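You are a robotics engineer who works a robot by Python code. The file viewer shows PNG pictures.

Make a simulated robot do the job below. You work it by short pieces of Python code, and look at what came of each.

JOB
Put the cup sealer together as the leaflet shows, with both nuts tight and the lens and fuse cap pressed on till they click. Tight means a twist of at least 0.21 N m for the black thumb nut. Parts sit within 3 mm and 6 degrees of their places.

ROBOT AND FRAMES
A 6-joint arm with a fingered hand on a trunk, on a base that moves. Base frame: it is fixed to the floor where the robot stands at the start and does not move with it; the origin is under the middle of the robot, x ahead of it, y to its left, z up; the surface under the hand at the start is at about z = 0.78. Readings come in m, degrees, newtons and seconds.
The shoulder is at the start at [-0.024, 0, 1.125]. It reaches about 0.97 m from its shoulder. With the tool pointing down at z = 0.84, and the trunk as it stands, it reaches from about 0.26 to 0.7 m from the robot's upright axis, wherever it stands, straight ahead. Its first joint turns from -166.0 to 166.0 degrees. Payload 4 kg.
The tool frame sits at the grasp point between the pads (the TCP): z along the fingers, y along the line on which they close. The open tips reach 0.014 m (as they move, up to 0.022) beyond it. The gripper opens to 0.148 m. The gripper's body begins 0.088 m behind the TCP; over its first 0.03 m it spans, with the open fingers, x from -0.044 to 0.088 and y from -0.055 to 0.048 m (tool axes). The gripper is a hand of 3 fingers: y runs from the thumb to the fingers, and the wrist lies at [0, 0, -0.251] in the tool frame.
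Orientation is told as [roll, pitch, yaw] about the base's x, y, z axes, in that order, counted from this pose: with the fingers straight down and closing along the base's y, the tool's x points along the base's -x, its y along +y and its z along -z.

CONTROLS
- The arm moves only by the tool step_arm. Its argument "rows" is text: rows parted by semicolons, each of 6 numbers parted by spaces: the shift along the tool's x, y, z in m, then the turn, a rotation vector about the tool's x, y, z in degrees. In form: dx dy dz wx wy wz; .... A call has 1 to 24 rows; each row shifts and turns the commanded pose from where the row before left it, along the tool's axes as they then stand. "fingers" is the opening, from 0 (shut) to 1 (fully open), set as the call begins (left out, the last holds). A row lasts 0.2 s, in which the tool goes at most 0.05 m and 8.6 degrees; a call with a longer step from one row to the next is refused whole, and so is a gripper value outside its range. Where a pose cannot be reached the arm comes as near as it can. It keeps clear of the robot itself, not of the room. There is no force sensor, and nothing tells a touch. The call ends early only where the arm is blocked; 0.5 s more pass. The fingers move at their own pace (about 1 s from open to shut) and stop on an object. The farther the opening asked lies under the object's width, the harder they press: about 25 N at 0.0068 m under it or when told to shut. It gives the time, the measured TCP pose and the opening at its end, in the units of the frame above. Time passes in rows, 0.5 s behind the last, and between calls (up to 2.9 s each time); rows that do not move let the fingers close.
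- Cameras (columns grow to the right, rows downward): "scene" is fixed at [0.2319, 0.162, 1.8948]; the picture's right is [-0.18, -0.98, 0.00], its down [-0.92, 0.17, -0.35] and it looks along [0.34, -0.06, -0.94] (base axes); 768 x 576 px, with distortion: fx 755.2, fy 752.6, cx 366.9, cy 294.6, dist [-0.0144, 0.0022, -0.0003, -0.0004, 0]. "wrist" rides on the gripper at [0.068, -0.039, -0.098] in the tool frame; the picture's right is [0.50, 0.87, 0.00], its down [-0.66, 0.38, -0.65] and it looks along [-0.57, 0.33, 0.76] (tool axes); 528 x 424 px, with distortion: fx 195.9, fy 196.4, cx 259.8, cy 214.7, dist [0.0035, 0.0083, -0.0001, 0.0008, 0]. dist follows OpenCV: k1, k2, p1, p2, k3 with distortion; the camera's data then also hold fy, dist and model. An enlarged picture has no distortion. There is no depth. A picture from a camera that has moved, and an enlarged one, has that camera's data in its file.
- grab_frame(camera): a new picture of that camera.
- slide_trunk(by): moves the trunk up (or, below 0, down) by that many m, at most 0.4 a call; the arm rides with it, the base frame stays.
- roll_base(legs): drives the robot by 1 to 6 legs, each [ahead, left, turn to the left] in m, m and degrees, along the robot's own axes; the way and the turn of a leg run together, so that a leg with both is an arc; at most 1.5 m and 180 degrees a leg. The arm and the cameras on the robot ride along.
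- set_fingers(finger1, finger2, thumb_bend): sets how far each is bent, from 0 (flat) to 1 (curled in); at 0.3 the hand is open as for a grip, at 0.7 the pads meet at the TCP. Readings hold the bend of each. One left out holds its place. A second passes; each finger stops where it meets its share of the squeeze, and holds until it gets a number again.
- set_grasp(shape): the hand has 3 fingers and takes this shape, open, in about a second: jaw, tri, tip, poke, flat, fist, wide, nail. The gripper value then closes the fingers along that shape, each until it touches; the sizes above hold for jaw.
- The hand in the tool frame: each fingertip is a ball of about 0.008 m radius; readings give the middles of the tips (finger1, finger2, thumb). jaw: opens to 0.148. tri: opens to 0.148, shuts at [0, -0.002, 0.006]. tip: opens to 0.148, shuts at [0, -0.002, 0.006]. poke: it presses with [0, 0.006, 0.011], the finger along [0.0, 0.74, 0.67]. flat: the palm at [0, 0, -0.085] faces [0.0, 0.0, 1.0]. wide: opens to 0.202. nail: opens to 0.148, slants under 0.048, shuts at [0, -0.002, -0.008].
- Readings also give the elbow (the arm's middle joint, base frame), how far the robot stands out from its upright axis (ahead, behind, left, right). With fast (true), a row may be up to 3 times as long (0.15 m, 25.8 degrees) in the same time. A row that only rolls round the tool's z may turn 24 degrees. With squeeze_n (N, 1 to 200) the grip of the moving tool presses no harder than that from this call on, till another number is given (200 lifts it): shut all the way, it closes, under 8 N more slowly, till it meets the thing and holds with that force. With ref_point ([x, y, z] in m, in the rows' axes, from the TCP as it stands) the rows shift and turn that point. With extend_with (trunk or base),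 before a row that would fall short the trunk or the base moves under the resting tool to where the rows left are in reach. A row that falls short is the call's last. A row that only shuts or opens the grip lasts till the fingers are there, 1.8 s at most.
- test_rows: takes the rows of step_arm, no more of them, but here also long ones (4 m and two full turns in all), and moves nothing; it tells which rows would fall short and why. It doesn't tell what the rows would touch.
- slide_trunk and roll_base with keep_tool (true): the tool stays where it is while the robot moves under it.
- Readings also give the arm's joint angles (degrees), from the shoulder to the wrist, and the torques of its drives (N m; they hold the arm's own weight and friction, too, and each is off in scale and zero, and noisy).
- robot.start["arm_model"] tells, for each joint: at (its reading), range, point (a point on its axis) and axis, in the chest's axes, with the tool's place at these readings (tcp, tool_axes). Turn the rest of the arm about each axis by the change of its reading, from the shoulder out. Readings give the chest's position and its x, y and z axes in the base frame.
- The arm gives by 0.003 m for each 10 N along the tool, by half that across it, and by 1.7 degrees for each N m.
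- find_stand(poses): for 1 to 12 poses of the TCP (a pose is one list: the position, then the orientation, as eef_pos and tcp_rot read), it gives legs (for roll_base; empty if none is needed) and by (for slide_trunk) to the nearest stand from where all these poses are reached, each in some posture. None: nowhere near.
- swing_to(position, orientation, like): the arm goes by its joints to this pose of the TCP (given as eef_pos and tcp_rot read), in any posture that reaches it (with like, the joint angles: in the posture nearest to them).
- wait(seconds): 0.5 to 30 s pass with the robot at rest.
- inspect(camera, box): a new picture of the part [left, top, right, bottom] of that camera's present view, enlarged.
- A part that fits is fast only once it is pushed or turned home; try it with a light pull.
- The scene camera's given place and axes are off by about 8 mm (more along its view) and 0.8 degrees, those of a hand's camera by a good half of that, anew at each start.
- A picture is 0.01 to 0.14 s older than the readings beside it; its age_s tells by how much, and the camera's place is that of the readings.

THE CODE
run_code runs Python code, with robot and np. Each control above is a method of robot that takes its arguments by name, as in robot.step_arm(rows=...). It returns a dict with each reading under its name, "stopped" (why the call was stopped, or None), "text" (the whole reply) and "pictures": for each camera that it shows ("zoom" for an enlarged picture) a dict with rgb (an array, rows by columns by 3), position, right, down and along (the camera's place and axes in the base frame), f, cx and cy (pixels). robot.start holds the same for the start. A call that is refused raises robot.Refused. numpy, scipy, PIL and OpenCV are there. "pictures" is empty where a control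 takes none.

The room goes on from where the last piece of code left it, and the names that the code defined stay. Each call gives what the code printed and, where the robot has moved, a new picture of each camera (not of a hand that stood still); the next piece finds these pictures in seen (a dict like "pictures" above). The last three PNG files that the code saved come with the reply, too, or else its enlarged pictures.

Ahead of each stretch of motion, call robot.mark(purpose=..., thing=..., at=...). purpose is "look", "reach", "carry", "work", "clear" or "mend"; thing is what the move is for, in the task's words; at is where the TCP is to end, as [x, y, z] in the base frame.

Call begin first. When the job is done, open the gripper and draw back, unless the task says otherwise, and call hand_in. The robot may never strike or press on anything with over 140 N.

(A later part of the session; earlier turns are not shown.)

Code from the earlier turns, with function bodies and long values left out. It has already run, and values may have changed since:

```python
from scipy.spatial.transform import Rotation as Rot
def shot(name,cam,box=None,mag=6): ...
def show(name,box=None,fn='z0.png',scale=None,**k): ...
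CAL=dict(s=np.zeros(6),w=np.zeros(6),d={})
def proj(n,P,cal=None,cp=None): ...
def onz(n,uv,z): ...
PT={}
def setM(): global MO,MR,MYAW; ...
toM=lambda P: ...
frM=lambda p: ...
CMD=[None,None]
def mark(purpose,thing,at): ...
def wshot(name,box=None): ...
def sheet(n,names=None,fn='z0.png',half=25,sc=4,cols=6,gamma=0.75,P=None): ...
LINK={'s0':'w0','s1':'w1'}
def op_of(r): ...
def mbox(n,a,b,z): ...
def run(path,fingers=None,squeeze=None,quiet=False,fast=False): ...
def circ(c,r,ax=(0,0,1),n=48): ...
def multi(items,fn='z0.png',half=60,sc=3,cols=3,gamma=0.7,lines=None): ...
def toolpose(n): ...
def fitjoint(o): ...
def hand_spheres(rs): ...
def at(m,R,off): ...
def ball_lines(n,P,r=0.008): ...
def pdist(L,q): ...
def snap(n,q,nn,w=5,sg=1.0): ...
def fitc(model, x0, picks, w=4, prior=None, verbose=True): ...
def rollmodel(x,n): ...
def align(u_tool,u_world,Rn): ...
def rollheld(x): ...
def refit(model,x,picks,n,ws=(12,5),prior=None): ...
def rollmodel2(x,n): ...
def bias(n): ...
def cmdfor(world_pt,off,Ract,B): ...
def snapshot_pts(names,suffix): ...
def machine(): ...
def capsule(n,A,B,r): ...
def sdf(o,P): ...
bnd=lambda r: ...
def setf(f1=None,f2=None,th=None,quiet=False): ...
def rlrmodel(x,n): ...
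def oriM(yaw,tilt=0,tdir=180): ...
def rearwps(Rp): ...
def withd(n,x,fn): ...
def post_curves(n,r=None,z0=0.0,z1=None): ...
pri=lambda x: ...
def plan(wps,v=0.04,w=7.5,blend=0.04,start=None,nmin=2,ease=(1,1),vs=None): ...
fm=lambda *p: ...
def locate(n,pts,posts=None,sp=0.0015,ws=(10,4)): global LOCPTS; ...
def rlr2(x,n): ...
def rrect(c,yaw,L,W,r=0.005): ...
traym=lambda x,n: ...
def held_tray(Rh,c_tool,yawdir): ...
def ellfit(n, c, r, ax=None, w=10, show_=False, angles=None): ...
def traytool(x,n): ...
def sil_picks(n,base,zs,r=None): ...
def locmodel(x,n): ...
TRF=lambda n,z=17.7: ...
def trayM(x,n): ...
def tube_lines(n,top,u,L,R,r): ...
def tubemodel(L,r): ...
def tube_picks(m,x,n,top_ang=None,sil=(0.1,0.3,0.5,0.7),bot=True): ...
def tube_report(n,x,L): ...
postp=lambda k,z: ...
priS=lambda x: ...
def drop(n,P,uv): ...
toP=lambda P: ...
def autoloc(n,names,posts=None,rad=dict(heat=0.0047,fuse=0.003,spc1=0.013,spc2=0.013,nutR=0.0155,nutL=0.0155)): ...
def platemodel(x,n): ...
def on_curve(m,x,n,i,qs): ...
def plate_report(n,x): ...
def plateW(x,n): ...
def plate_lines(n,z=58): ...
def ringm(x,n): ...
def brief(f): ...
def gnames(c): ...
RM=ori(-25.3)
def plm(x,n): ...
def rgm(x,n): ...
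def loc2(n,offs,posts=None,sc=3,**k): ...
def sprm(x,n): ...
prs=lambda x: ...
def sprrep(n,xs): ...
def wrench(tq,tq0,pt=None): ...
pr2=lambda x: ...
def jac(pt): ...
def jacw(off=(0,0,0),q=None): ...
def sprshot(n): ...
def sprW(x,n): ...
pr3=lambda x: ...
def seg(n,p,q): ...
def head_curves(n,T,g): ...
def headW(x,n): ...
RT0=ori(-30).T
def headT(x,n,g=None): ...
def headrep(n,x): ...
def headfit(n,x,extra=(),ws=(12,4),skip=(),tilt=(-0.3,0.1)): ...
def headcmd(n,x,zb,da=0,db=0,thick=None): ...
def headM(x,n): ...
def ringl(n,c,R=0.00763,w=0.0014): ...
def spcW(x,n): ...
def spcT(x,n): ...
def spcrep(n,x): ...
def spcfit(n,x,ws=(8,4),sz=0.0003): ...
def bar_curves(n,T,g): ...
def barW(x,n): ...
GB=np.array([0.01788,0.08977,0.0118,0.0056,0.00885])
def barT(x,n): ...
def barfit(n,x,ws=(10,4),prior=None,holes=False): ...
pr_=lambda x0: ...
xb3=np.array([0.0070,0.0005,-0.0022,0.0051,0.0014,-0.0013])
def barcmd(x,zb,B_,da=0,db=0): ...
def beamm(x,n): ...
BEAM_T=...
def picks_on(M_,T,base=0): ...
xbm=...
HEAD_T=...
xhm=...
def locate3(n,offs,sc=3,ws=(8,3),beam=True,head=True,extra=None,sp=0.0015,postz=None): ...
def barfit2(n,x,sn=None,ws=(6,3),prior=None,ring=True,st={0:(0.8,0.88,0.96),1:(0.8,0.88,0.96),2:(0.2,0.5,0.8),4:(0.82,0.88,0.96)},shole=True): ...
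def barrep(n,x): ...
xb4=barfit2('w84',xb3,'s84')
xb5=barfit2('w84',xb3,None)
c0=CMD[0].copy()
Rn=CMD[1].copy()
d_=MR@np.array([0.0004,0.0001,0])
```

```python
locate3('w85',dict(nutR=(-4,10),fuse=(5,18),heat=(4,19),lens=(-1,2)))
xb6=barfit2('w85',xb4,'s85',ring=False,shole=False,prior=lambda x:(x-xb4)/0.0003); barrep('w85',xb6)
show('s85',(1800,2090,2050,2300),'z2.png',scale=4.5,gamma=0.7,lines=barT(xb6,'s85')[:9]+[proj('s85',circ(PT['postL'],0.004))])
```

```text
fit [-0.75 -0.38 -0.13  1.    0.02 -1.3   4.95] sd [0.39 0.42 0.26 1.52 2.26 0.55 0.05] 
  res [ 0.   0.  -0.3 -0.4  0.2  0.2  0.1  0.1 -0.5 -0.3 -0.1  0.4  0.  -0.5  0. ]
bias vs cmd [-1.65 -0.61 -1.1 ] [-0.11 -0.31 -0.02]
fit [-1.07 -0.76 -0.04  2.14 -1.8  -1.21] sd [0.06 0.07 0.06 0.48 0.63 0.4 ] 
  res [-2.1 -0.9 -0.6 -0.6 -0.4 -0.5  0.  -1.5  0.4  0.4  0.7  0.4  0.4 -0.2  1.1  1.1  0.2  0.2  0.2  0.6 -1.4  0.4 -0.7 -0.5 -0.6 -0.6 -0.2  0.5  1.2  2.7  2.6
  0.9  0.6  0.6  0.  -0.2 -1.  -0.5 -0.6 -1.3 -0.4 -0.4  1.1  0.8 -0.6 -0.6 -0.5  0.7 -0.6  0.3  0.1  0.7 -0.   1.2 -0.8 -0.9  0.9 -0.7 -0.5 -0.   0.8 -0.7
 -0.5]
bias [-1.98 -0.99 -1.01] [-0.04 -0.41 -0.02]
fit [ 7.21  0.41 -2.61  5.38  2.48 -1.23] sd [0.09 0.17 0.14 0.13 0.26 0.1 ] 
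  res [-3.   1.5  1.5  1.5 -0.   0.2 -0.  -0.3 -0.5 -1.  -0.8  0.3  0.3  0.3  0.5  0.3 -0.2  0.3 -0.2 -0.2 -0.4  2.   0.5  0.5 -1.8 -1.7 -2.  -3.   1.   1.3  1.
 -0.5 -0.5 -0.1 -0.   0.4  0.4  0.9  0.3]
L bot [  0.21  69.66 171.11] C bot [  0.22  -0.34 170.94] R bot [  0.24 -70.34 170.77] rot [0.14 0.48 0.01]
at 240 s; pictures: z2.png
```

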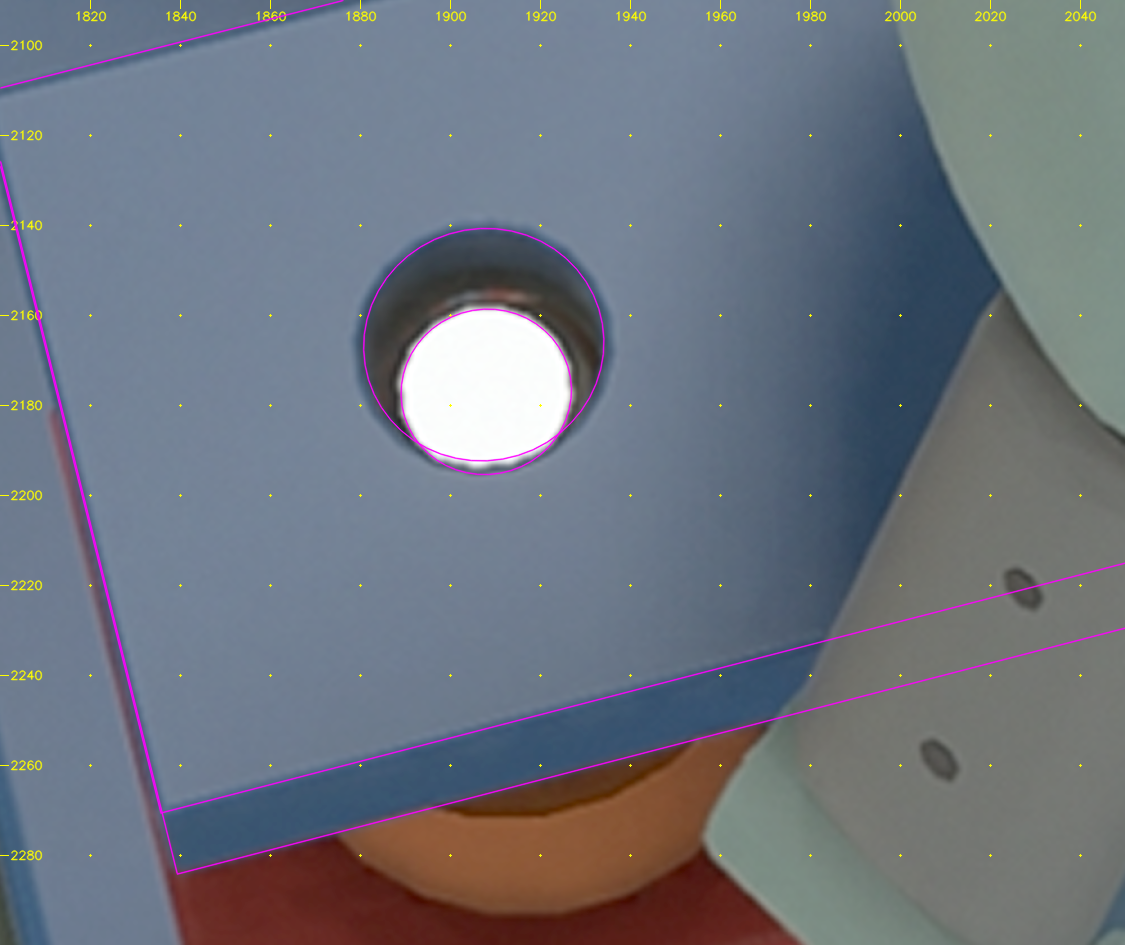

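```python
c0=CMD[0].copy(); d_=MR@np.array([-0.0001,0.0003,0])
run(plan([(c0+d_+[0,0,-0.012],Rn,0.001),(c0+d_+[0,0,-0.0182],Rn)],v=0.006,vs=[0.006,0.0022]))
wshot('w86',box=(70,60,460,300)); shot('s86','scene',box=(280,320,400,410)); LINK['s86']='w86'
show('w86',(500,700,2650,1700),'z1.png',scale=0.7,gamma=0.7,lines=barT(xb4,'w86'))
show('s86',(1800,2090,2050,2300),'z2.png',scale=3,gamma=0.7)
```

```text
t=241.9 p=[0.4759 0.0984 0.9693] rot=[-3.1, -3.4, -24.1] gap=0.0491 bend=[0.55, 0.57, 0.56] stop=None
   err mm=[-1.5 -0.7  1.2] deg=[-0.17 -0.31  0.05]
   q=[-16.3, 14.7, 0.0, 117.7, -10.2, 40.2, -41.7] tq=[-0.35, -13.33, -0.18, -4.56, -0.14, -0.17, -0.18]
   tips=[[0.0313, 0.0186, 0.006], [-0.0259, 0.0164, 0.0102], [0.0005, -0.0378, 0.0069]] chest=[0.0273, -0.0012, 1.1299]
w86 mount as told [ 0.0686 -0.0387 -0.0983] [-0.16  0.15  0.18]
at 242 s; pictures: scene, wrist, z1.png, z2.png
```

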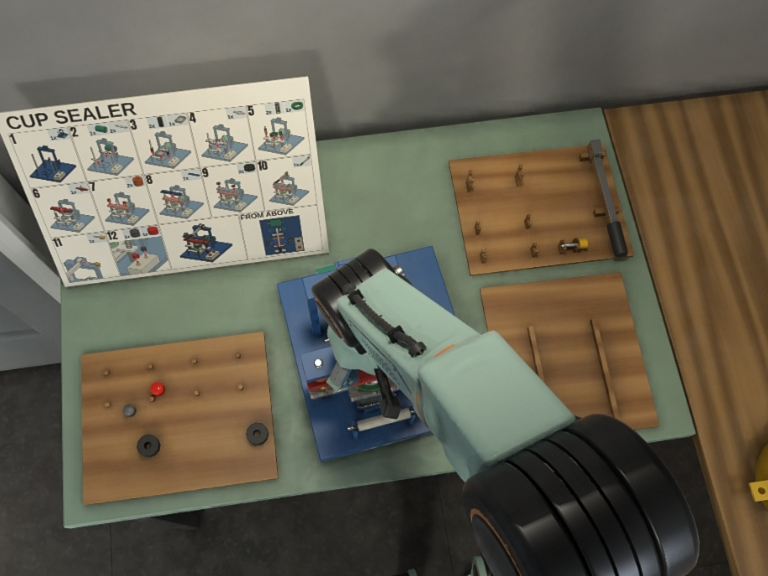

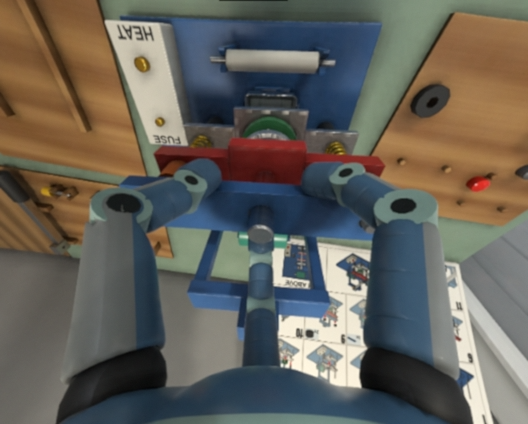

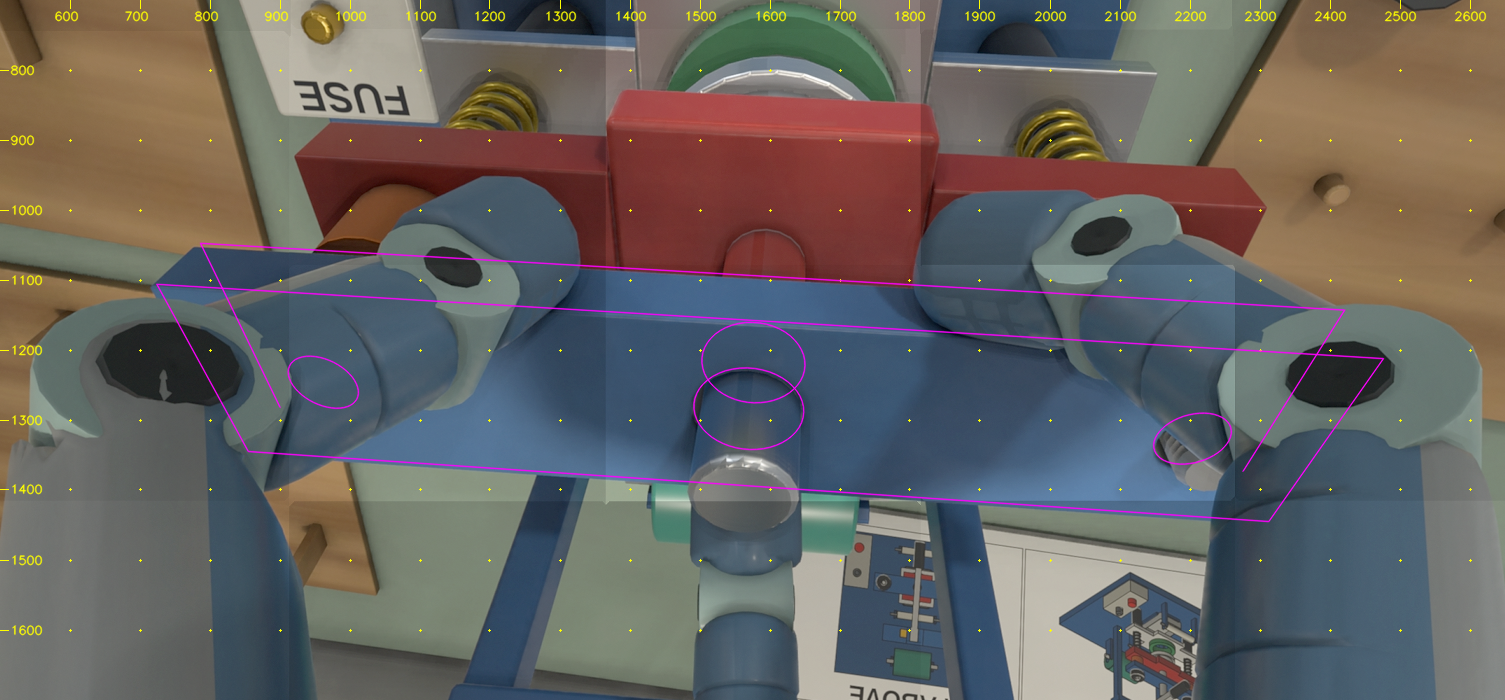

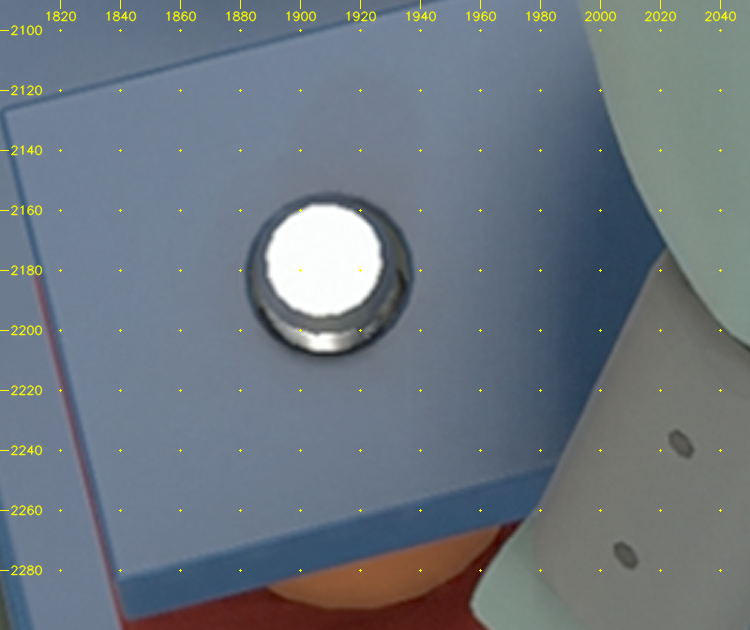

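```python
wshot('w86')
sheet('w86',['nutR','fuse','heat','lens'],'z0.png',half=50,sc=3,cols=5)
```

```text
w86 mount as told [ 0.0686 -0.0387 -0.0983] [-0.16  0.15  0.18]
at 242 s; pictures: z0.png
```

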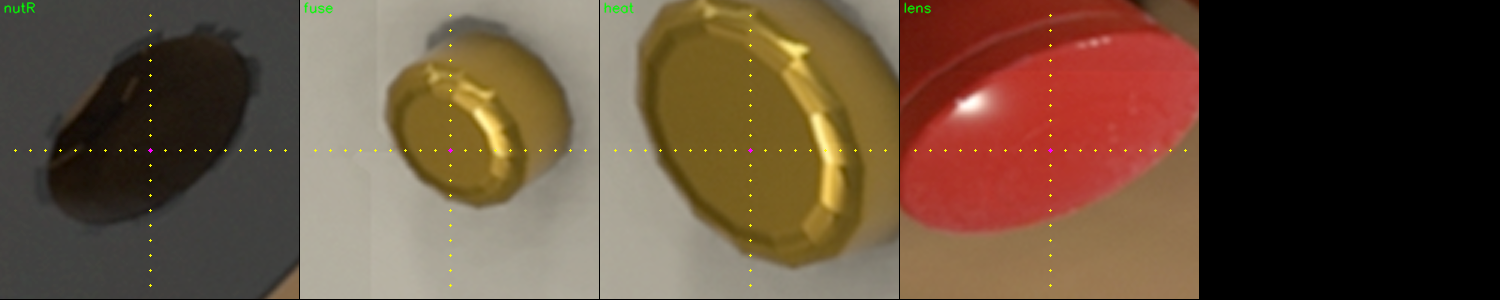

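```python
HT_=dict(HEAD_T); HEAD_T={0:(0.04,0.12,0.2,0.28,0.72,0.8,0.88,0.96),4:(0.04,0.12,0.2,0.27,0.73,0.8,0.88,0.96),2:(0.1,0.25),3:(0.1,0.2),15:(0.1,0.5,0.9)}
locate3('w86',dict(nutR=(-2,-20),fuse=(-5,-11),heat=(-11,-15),lens=(0,-18)))
xb7=barfit2('w86',xb4,'s86',ws=(8,3),ring=False,shole=True,prior=lambda x:(x-xb4)/0.002); barrep('w86',xb7)
show('s86',(1800,2090,2050,2300),'z2.png',scale=4.5,gamma=0.7,lines=barT(xb7,'s86')[:9]+[proj('s86',circ(PT['postL'],0.004))])
show('w86',(500,700,2650,1700),'z1.png',scale=0.7,gamma=0.7,lines=barT(xb7,'w86')+headM(xhm,'w86')[:16])
```

```text
fit [ 0.65  0.23  0.35  1.26 -0.77 -1.01  4.95] sd [0.35 0.39 0.24 1.46 2.27 0.53 0.05] 
  res [ 0.1  0.1 -0.7 -0.3  0.5  0.2  0.1 -0.   0.4  0.2  0.2  0.5 -0.3 -0.4  0. ]
bias vs cmd [-0.84 -0.49  1.58] [-0.09 -0.35 -0.01]
fit [ 0.45 -0.09  0.53  2.25 -1.4  -1.57] sd [0.05 0.06 0.06 0.45 0.62 0.41] 
  res [-2.5 -1.  -0.7 -0.5 -0.7 -0.7 -0.7 -1.7  0.4  0.4  0.6  0.6  0.4  1.6  1.1  1.4 -0.4 -0.4 -0.1 -0.2 -0.2 -0.2 -0.2 -0.2 -0.2  0.1  0.   0.3  2.8  2.8 -3.1
 -3.1 -3.1  2.1  0.   0.3 -0.9  0.3  0.6 -0.4  0.9 -0.1  0.8  0.8 -0.6 -0.6  0.6  1.8  0.6 -0.2  0.3  0.7 -0.8  2.  -1.8 -0.5  1.4  0.3 -0.1  0.4  0.9 -0.5
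 -0.6]
bias [-1.04 -0.81  1.76] [-0.04 -0.39 -0.04]
fit [ 6.9   0.32 -1.19  5.62  3.56 -0.98] sd [0.1  0.15 0.16 0.15 0.3  0.11] 
  res [-4.7  0.9  1.1  1.   0.2  0.2 -1.  -0.8 -0.6 -0.3 -0.4  1.1  0.6  0.5  0.9  3.3 -0.5 -0.  -0.4 -0.8 -0.7  2.6  1.2  1.  -0.9 -1.1 -1.1 -1.3 -1.2  2.6 -0.5
  1.5  1.1  0.5 -2.7 -1.5 -0.5  2.   2.4  2.5 -3.2 -2.1 -1.3 -2.4  0.9 -0.2 -0.   0.8  0.2  0.7  0.2]
L bot [  0.35  70.11 157.34] C bot [  0.55   0.11 156.93] R bot [  0.75 -69.89 156.52] rot [0.33 1.39 0.17]
at 242 s; pictures: z2.png, z1.png
```

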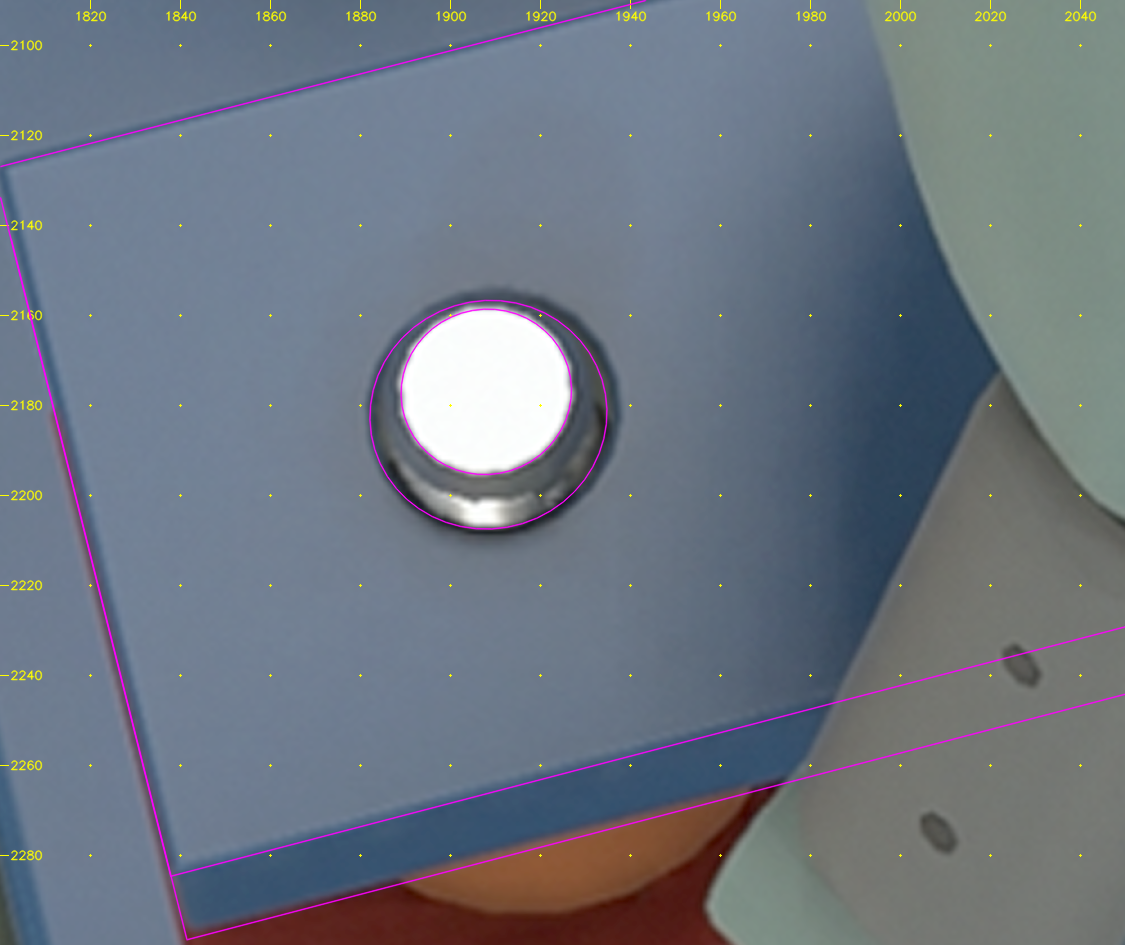

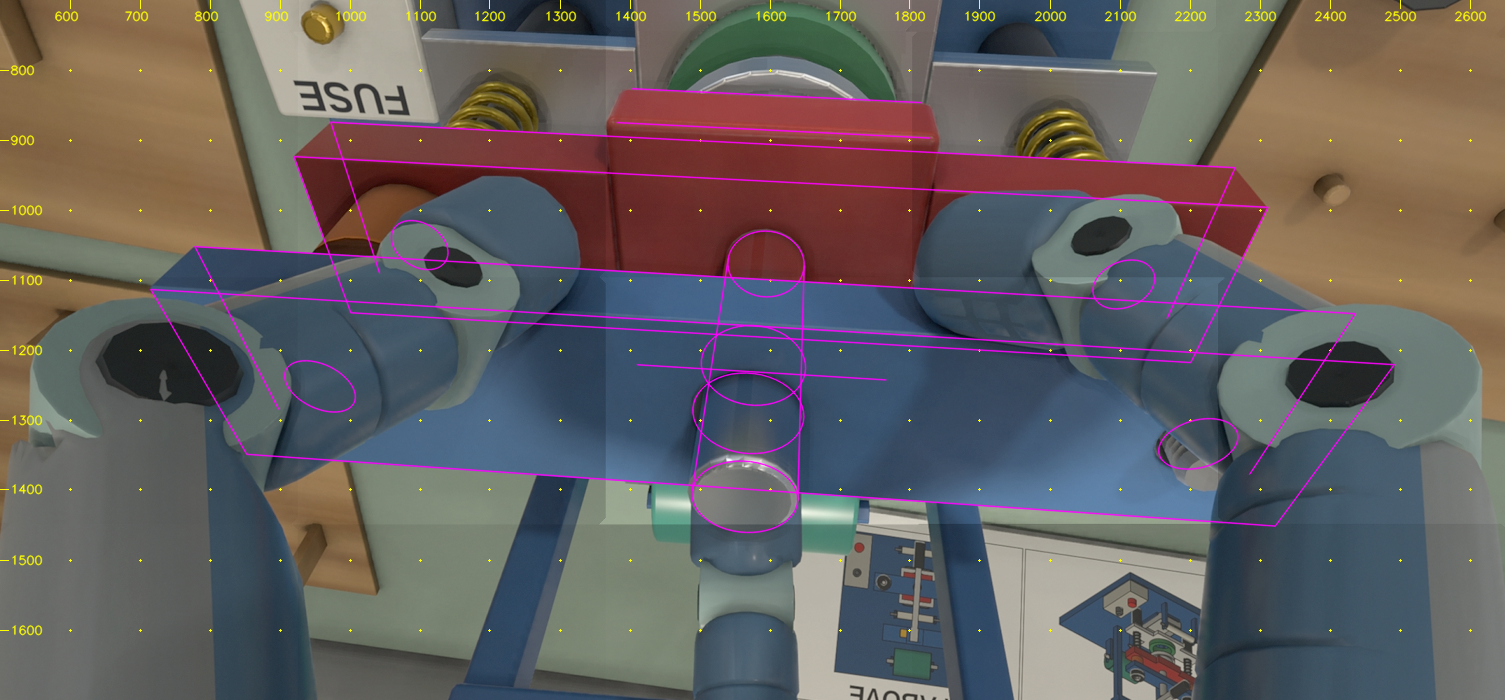

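```python
c0=CMD[0].copy(); A_=MR@np.array([1.,0,0]); Z_=np.array([0,0,1.])
run([(c0+0.002*Z_-0.0002*A_,Rn),(c0+0.002*Z_-0.0006*A_,Rn),(c0+0.0015*Z_-0.0010*A_,Rn),(c0+0.0005*Z_-0.0011*A_,Rn),(c0-0.0005*Z_-0.0011*A_,Rn)])
wshot('w87',box=(70,60,460,300)); shot('s87','scene',box=(280,320,400,410)); LINK['s87']='w87'
show('w87',(500,700,2650,1700),'z1.png',scale=0.7,gamma=0.7,lines=barT(xb4,'w87'))
show('s87',(1800,2090,2050,2300),'z2.png',scale=3,gamma=0.7)
```

```text
t=243.4 p=[0.4754 0.0984 0.9672] rot=[-3.1, -3.4, -24.1] gap=0.0491 bend=[0.55, 0.56, 0.56] stop=None
   err mm=[-0.9 -0.6 -0.4] deg=[-0.17 -0.31  0.05]
   q=[-16.3, 14.7, 0.0, 118.1, -10.3, 39.8, -41.5] tq=[-0.45, -15.42, -0.51, -5.88, -0.21, -0.02, -0.19]
   tips=[[0.0313, 0.0186, 0.006], [-0.0258, 0.0161, 0.011], [0.0005, -0.0378, 0.0069]] chest=[0.0276, -0.0012, 1.1299]
w87 mount as told [ 0.0706 -0.0396 -0.0986] [-0.1   0.12  0.04]
at 243 s; pictures: scene, wrist, z1.png, z2.png
```

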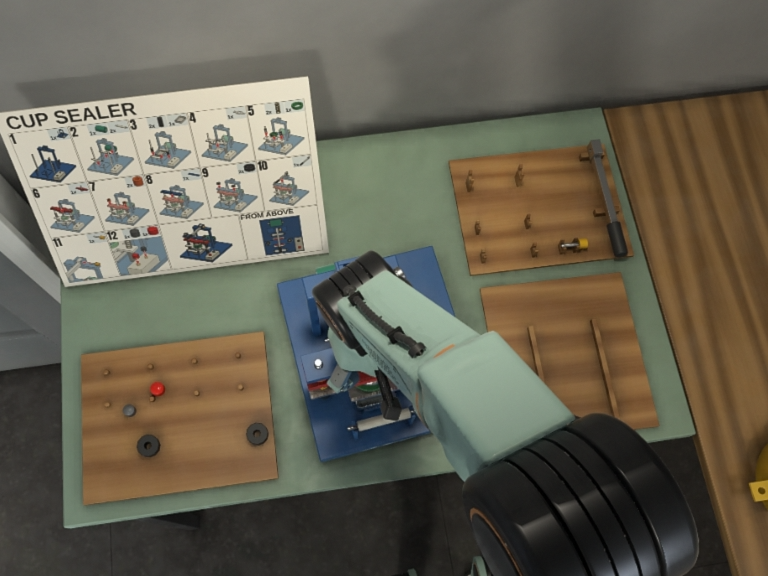

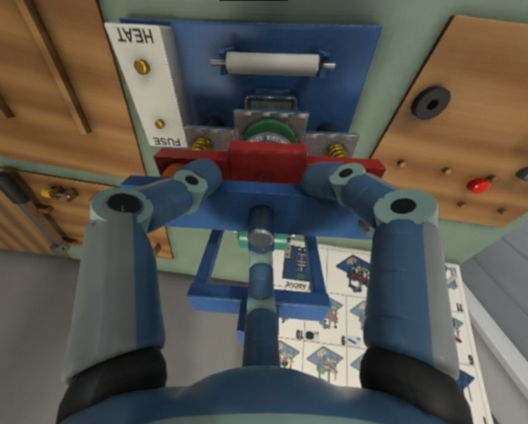

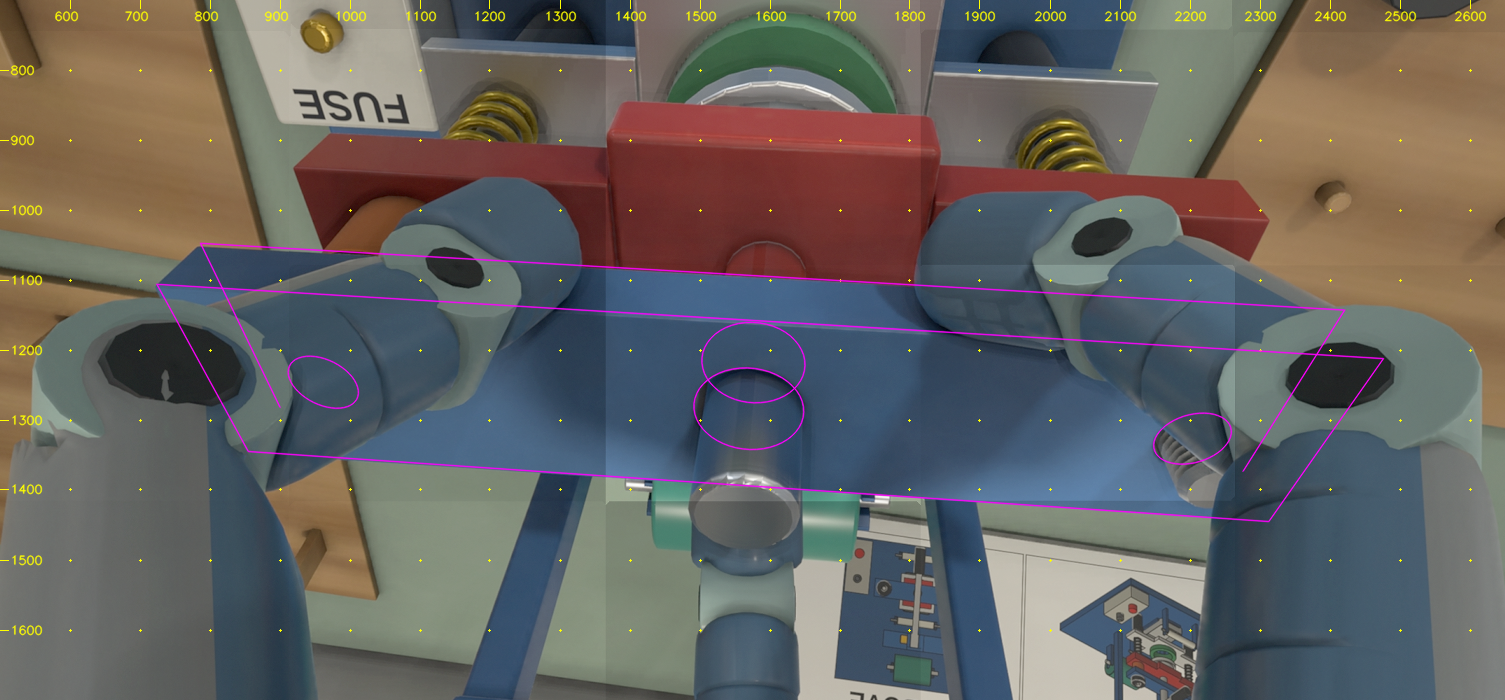

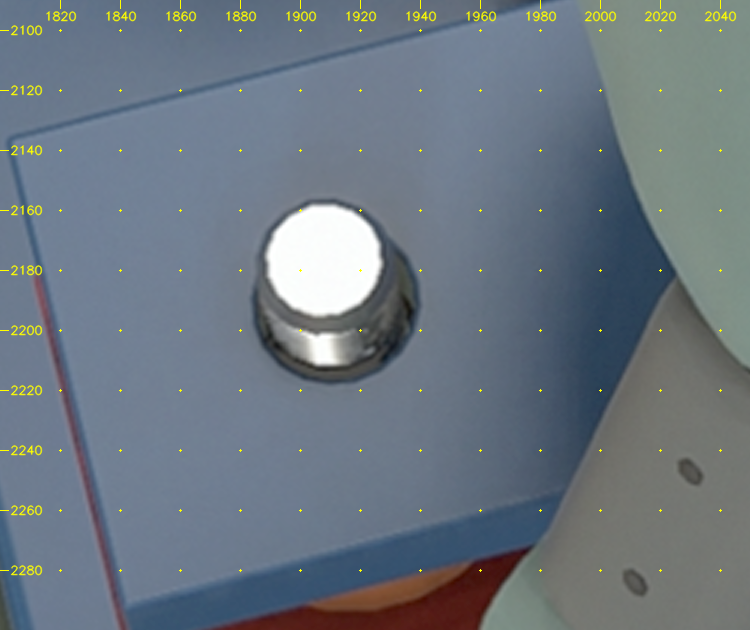

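```python
c0=CMD[0].copy()
run(plan([(c0+0.0004*A_-0.0082*Z_,Rn)],v=0.004))
pu=fm(-6,0,212)
mark('clear','blue bar',pu)
run([tuple(CMD)]*2+plan([(CMD[0]+[0,0,0.015],Rn,0.005),(pu,RM)],v=0.028,vs=[0.012,0.028]),fingers=op_of(0.043))
wshot('w88'); shot('s88','scene',box=(280,320,400,410)); LINK['s88']='w88'
def barM(x,n):
    Rx=MR@Rot.from_rotvec(x[3:6]/0.07).as_matrix()
    return bar_curves(n,lambda a,b,z: frM(x[:3])+Rx@np.array([a,b,z]),GB)
xbM=np.array([0,0,0.1563,0,0,0])
sheet('w88',['nutR','nutL','fuse','heat','lens','postL','postR'],'z0.png',half=50,sc=3,cols=4)
show('w88',(700,600,2450,1700),'z1.png',scale=0.85,gamma=0.7,lines=barM(xbM,'w88'))
```

```text
t=244.4 p=[0.4757 0.0985 0.9597] rot=[-3.1, -3.3, -24.1] gap=0.0491 bend=[0.55, 0.56, 0.56] stop=None
   err mm=[-1.  -0.6  0.3] deg=[-0.13 -0.22  0.05]
   q=[-16.3, 15.7, 0.0, 118.3, -10.5, 38.7, -41.3] tq=[0.02, -16.02, -0.26, -5.53, -0.19, -0.12, -0.21]
   tips=[[0.0313, 0.0186, 0.006], [-0.0258, 0.0161, 0.011], [0.0005, -0.0378, 0.0069]] chest=[0.0275, -0.0012, 1.1299]
t=246.8 p=[0.476  0.0983 1.0128] rot=[0.1, 0.0, -25.2] gap=0.0701 bend=[0.51, 0.51, 0.51] stop=None
   err mm=[-0.4 -0.3  0.7] deg=[ 0.09 -0.04  0.1 ]
   q=[-13.8, 10.4, 0.0, 115.1, -2.4, 47.2, -49.3] tq=[0.48, -14.28, -0.46, -6.09, -0.06, -0.03, -0.24]
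   tips=[[0.0379, 0.022, 0.0066], [-0.0388, 0.0222, 0.0065], [-0.0001, -0.0427, 0.0059]] chest=[0.0274, -0.0013, 1.1299]
w88 mount as told [ 0.0697 -0.0384 -0.0975] [-0.02 -0.    0.12]
at 247 s; pictures: scene, wrist, z0.png, z1.png
```

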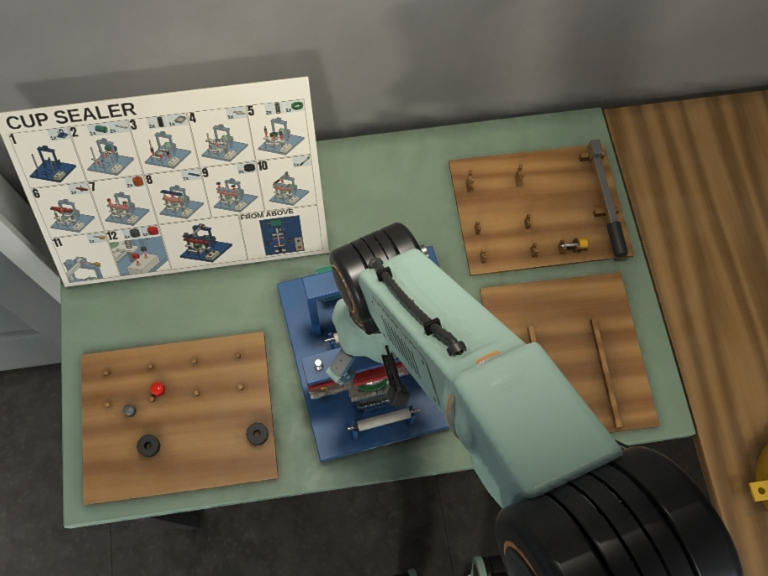

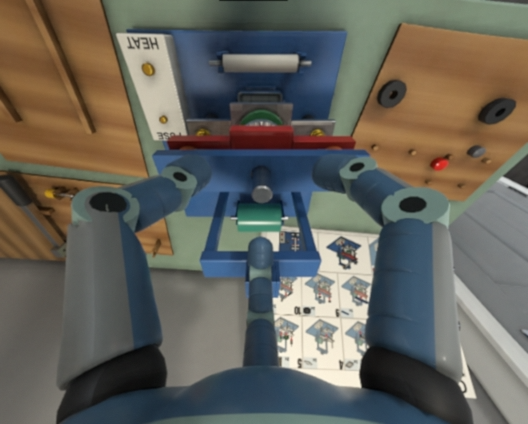

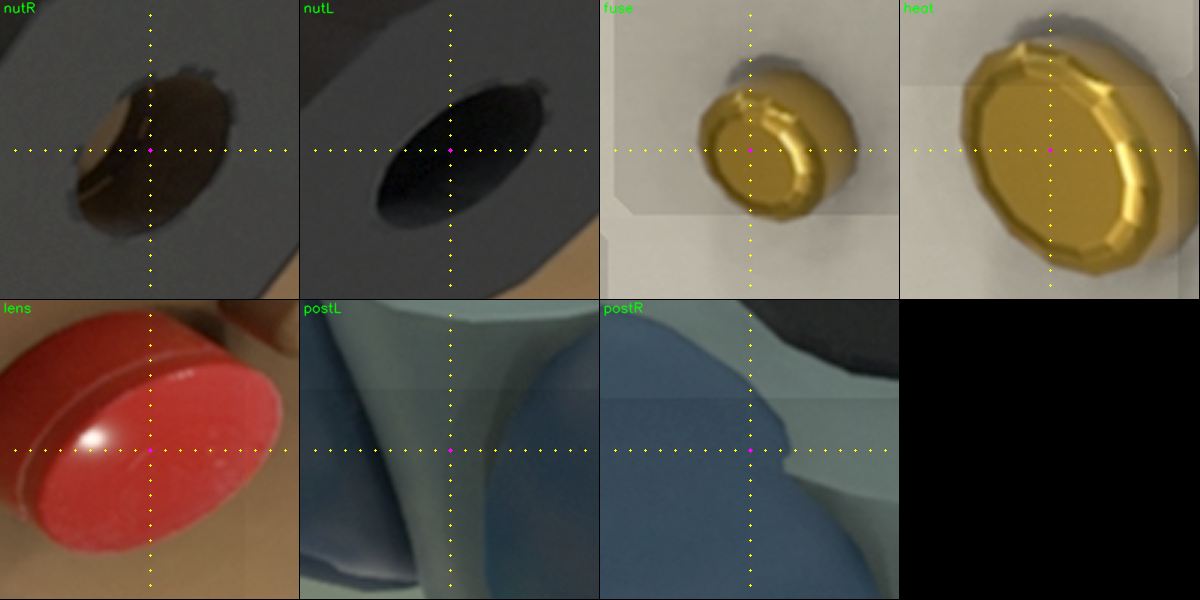

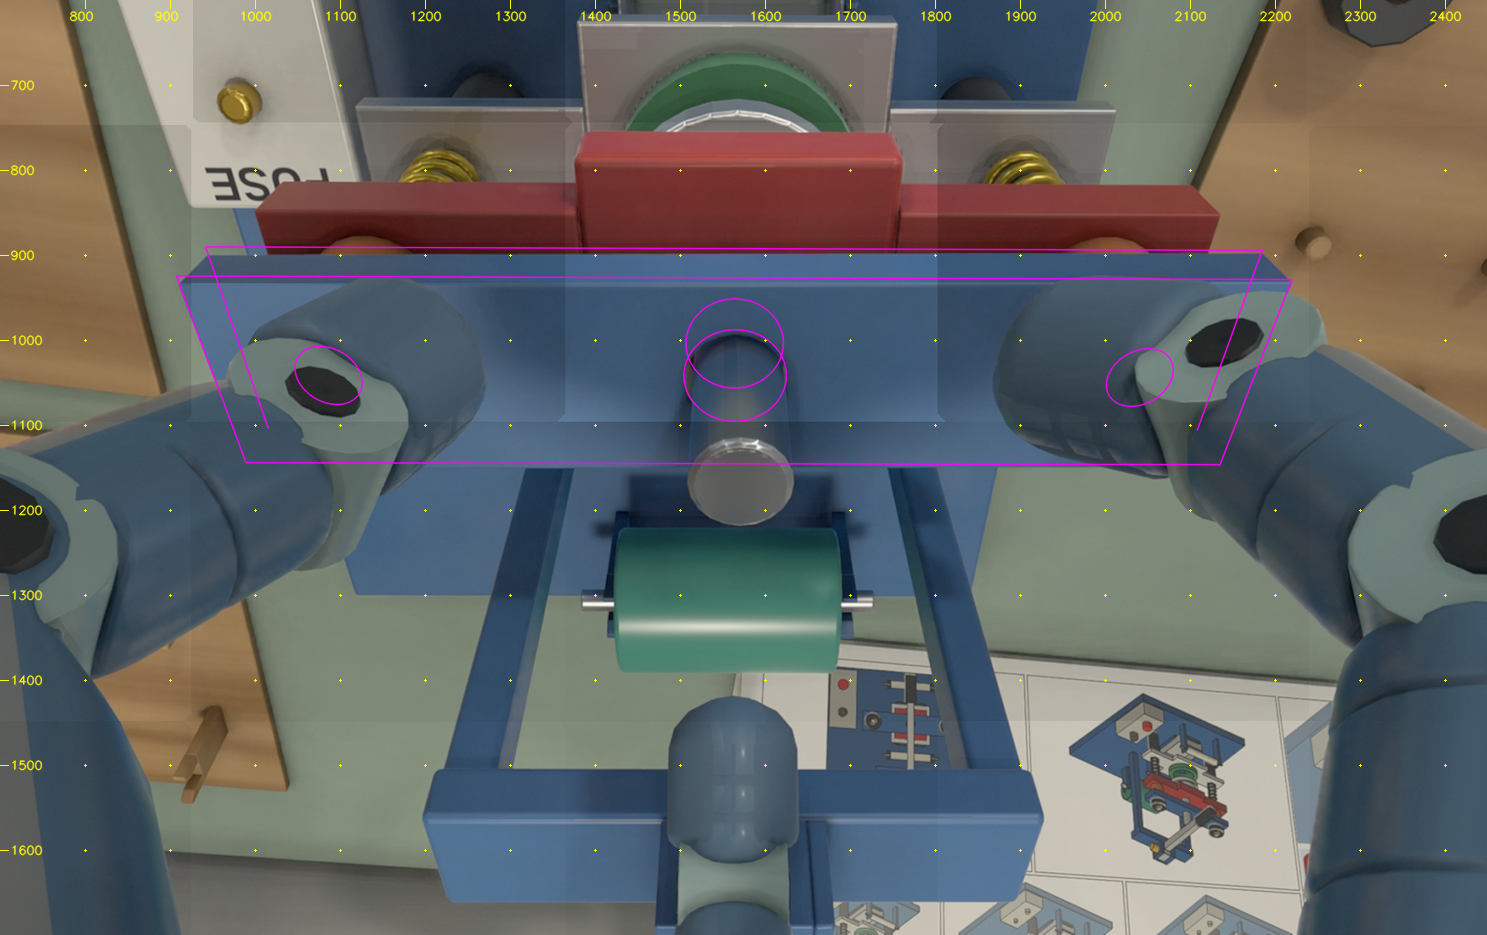

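```python
locate3('w88',dict(nutR=(2,5),nutL=(10,7),fuse=(5,9),heat=(5,13),lens=(10,8)))
x_=xbM.copy()
for w in (9,3):
    pk=[('w88',i,q) for i,q in picks_on(barM(x_,'w88'),{0:(0.02,0.06,0.3,0.4,0.5,0.6,0.7),4:(0.02,0.1,0.2,0.3,0.4,0.5,0.6,0.7,0.8,0.9,0.98),1:(0.25,0.3,0.4,0.6,0.7,0.75),3:(0.1,0.3)})]
    pk+=[('s88',i,q) for i,q in picks_on(barM(x_,'s88'),{0:(0.88,0.96),1:(0.88,0.96),2:(0.2,0.5,0.8)})]
    x_=fitc(barM,x_,pk,w=w,prior=lambda x:np.r_[x[3:5]/0.0005],verbose=w==3)
xbM=x_
mbox('bar',(-18,18),(-90,90),(144.5,156.5))
multi([('w69',(2690,880)),('w70',(2930,960)),('w75',(2650,740)),('w39',(1180,1120)),('w88',(2350,560)),('w46',(2045,525))],'z0.png',half=260,sc=1,cols=3,gamma=0.5)
show('s38',(1240,990,1480,1140),'z1.png',scale=5,grid=False,gamma=0.7)
```

```text
fit [-0.4   0.09 -0.33 -1.69  0.38 -0.72  4.95] sd [0.42 0.43 0.31 1.4  2.16 0.49 0.05] 
  res [ 0.4  0.3 -0.1 -0.4 -0.5  0.   0.4 -0.  -0.3  0.  -0.3  0.1 -0.2 -0.6  0.1 -0.3  0. ]
bias vs cmd [-0.82 -0.25  0.39] [-0.01 -0.02  0.06]
fit [-0.82 -0.17 -0.4  -0.92 -1.77 -0.46] sd [0.09 0.08 0.07 0.42 0.73 0.38] 
  res [-1.5 -0.3 -0.  -0.   1.  -2.3  1.  -1.   1.   1.   1.   1.2 -0.5 -0.5  0.2  0.2 -0.2 -0.5  0.5 -0.2 -0.2  0.1 -0.2 -0.2 -0.2 -0.2 -0.  -0.3  2.2  2.5  2.
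  1.5  1.3  1.  -2.5 -0.3 -1.3 -0.5 -0.5 -1.2 -0.2 -0.5  0.8  3.  -0.5 -0.7 -0.8  0.3 -0.7  0.9 -0.5 -0.4  0.2 -0.2 -0.3  0.5 -0.3 -0.9  0.3 -0.5 -0.1 -0.3
 -0.3 -0.7 -0.2]
bias [-1.24 -0.5   0.33] [ 0.04 -0.14  0.07]
fit [ -0.19   0.39 157.02   0.2    2.28   0.4 ] sd [0.14 0.15 0.32 0.3  0.5  0.14] 
  res [-3.2 -3.2  1.   1.3  1.6  1.3 -0.2  1.3  0.1 -0.2  0.1  0.1 -0.1 -0.1 -0.4 -0.4 -0.1  0.9 -1.1  0.6 -0.1  0.6 -0.1 -2.1 -0.4  0.4  0.1 -0.1 -1.4 -1.4 -0.6
 -0.3  1.5  0.4  4.6]
at 247 s; pictures: z0.png, z1.png
```

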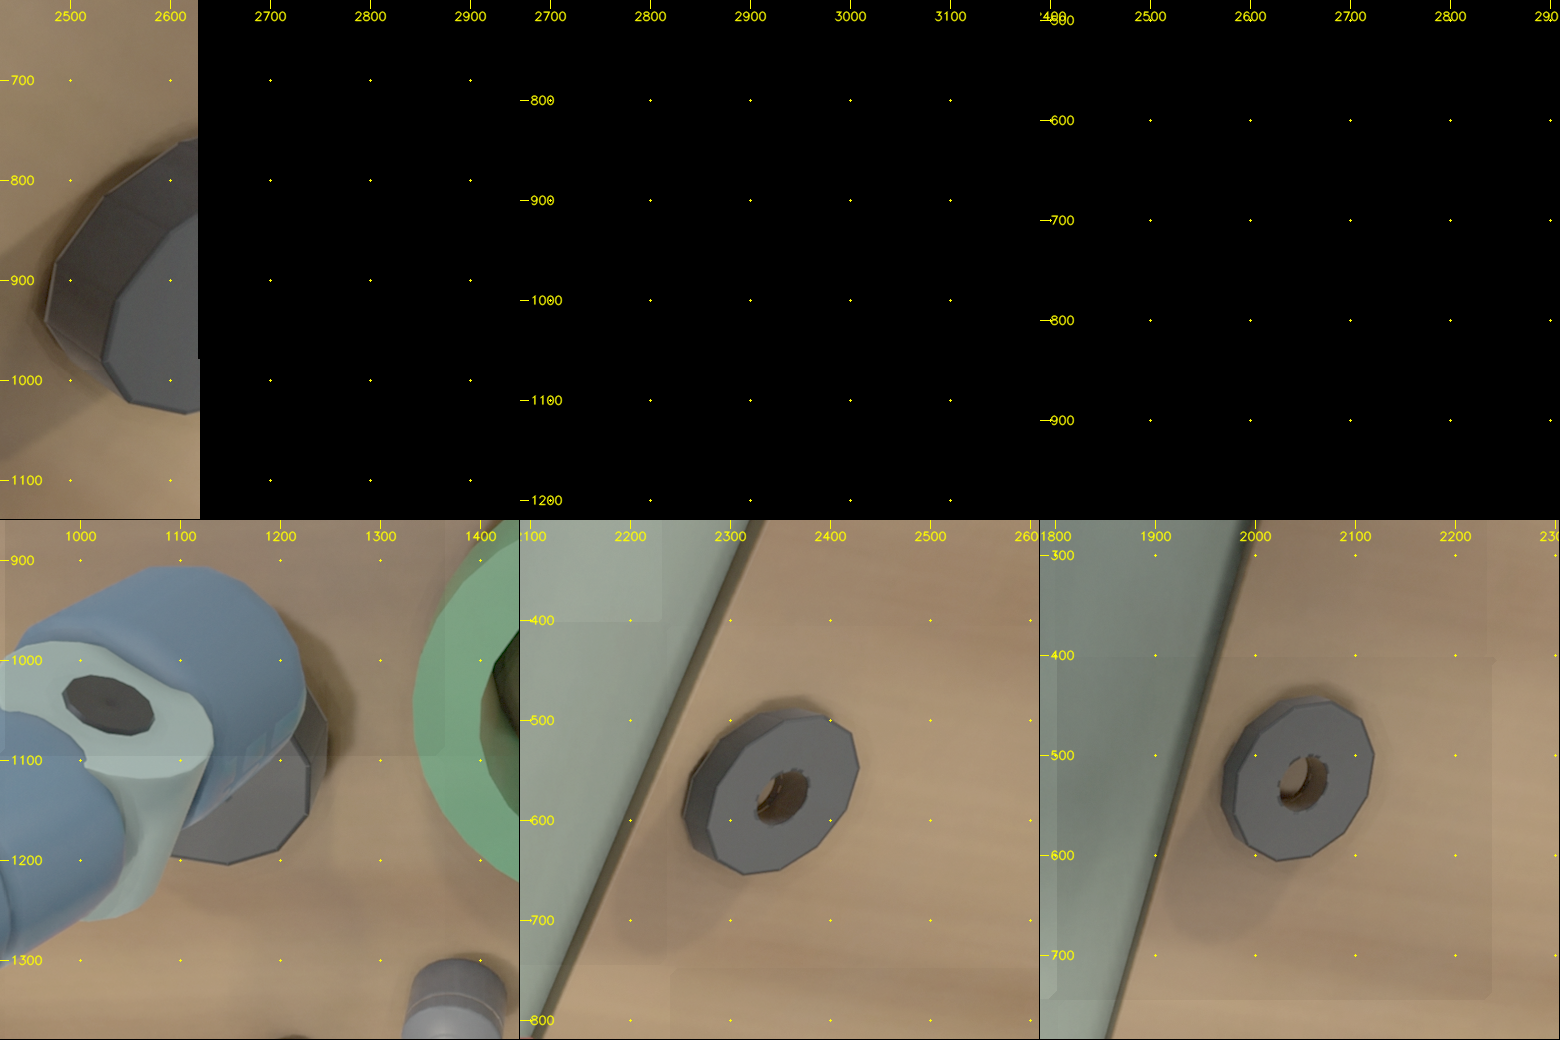

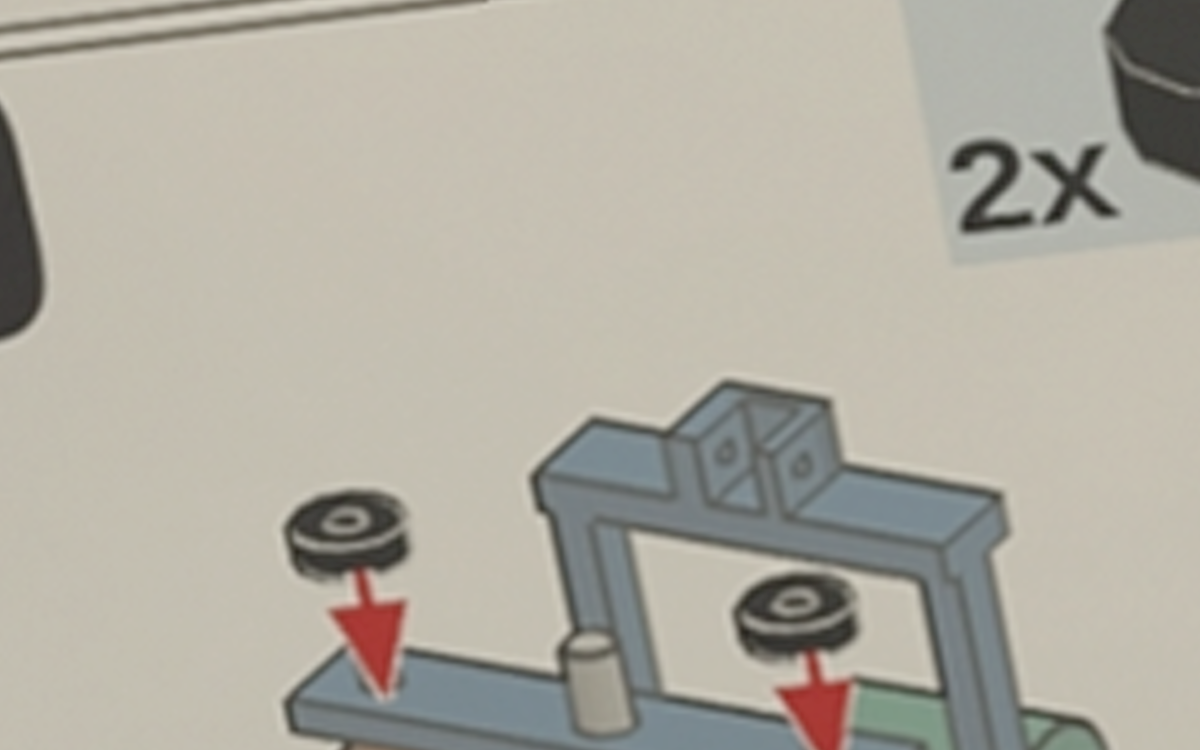

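```python
def poly12(c,R,ph,Rx=np.eye(3)):
    t=ph+np.radians(30)*np.arange(13)
    P=np.c_[R*np.cos(t),R*np.sin(t),0*t]
    Q=np.vstack([P[i]*(1-s)+P[i+1]*s for i in range(12) for s in (0,0.25,0.5,0.75)]+[P[0]])
    return c+Q@Rx.T
def nutW(x,n):
    c=x[:3]; ph=x[3]/0.015
    return [proj(n,poly12(c,x[4],ph)),proj(n,poly12(c-[0,0,x[5]],x[4],ph)),proj(n,circ(c,x[6]))]
NUT={}
for nm,vs,shots in (('nutR',((1536,2539),(1568,2543),(1593,2564)),('s60','w46','w88','w71','w68')),('nutL',((880,2612),(913,2616),(846,2626)),('s60','w46','w88','w71','w68'))):
    P_=[onz('s60',v,PT[nm][2]) for v in vs]; an=[np.degrees(np.arctan2(*(p-PT[nm])[1::-1])) for p in P_]; print(nm,np.round(an,1),[round(np.linalg.norm(p-PT[nm])*1e3,1) for p in P_])
    x_=np.r_[PT[nm],np.radians(np.mean(np.mod(np.array(an)-an[0]+15,30)-15)+an[0])*0.015,0.0165,0.011,0.0058]
    for w in (6,3):
        pk=[]
        for n in shots:
            M_=nutW(x_,n); ct=M_[0].mean(0); cb=M_[1].mean(0); d=(cb-ct)/np.linalg.norm(cb-ct)
            for j in range(2,48,4):
                e=(M_[0][j]-ct)/np.linalg.norm(M_[0][j]-ct)
                if e@d<-0.3: pk+=[(n,0,tuple(M_[0][k])) for k in (j-1,j+1)]
                elif e@d>0.4: pk+=[(n,1,tuple(M_[1][k])) for k in (j-1,j+1)]
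            pk+=[(n,2,tuple(M_[2][j])) for j in range(0,48,8)]
        x_=fitc(nutW,x_,pk,w=w,prior=lambda x:np.r_[(x[2]-PT[nm][2])/0.0002],verbose=False)
    NUT[nm]=x_; print((x_*1e3).round(2),'vertex dir',np.degrees(x_[3]/0.015)%30)
multi([('w88',(2350,560)),('w46',(2045,525)),('s60',(1540,2605)),('w46',(2645,640)),('w69',(2600,880)),('s60',(888,2678))],'z0.png',half=130,sc=2,cols=3,gamma=0.5,lines={n:nutW(NUT['nutR'],n)+nutW(NUT['nutL'],n) for n in ('w88','w46','s60','w69')})
print(robot.start['arm_model'])
```

```text
nutR [ -4.  -32.9 -62.7] [np.float64(15.7), np.float64(15.9), np.float64(15.6)]
[433.43 274.93 803.38  -0.9   15.85  13.87   5.36] vertex dir 26.554187282424095
nutL [ -1.9 -31.8  29.5] [np.float64(15.7), np.float64(15.7), np.float64(15.9)]
[444.19 432.78 803.27  -0.34  15.84  14.12   5.26] vertex dir 28.698855869051602
{'at': [36.36, 6.95, 0.0, 118.73, 6.03, 48.34, -130.13], 'range': [[-164.0, 164.0], [-84.0, 118.0], [0.0, 0.0], [2.0, 147.0], [-164.0, 164.0], [-115.0, 115.0], [-172.0, 172.0]], 'point': [[0.03, 0.0, -0.1675], [0.03, 0.0, 0.0], [0.0409, -0.0081, 0.1115], [0.0969, -0.0492, 0.367], [0.1871, -0.1156, 0.3334], [0.3408, -0.2288, 0.1964], [0.3501, -0.2288, 0.127]], 'axis': [[0.0, 0.0, -1.0], [0.5929, 0.8053, 0.0], [0.0, 0.0, 0.0], [0.5929, 0.8053, 0.0], [0.6542, -0.4816, -0.5832], [0.6389, 0.7645, 0.0853], [0.1324, 0.0, -0.9912]], 'slides': [False, False, False, False, False, False, False], 'tcp': [0.374, -0.2288, -0.0521], 'tool_axes': [[-0.9912, 0.0, -0.1324], [0.0, 1.0, 0.0], [0.1324, 0.0, -0.9912]]}
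at 247 s; pictures: z0.png
```

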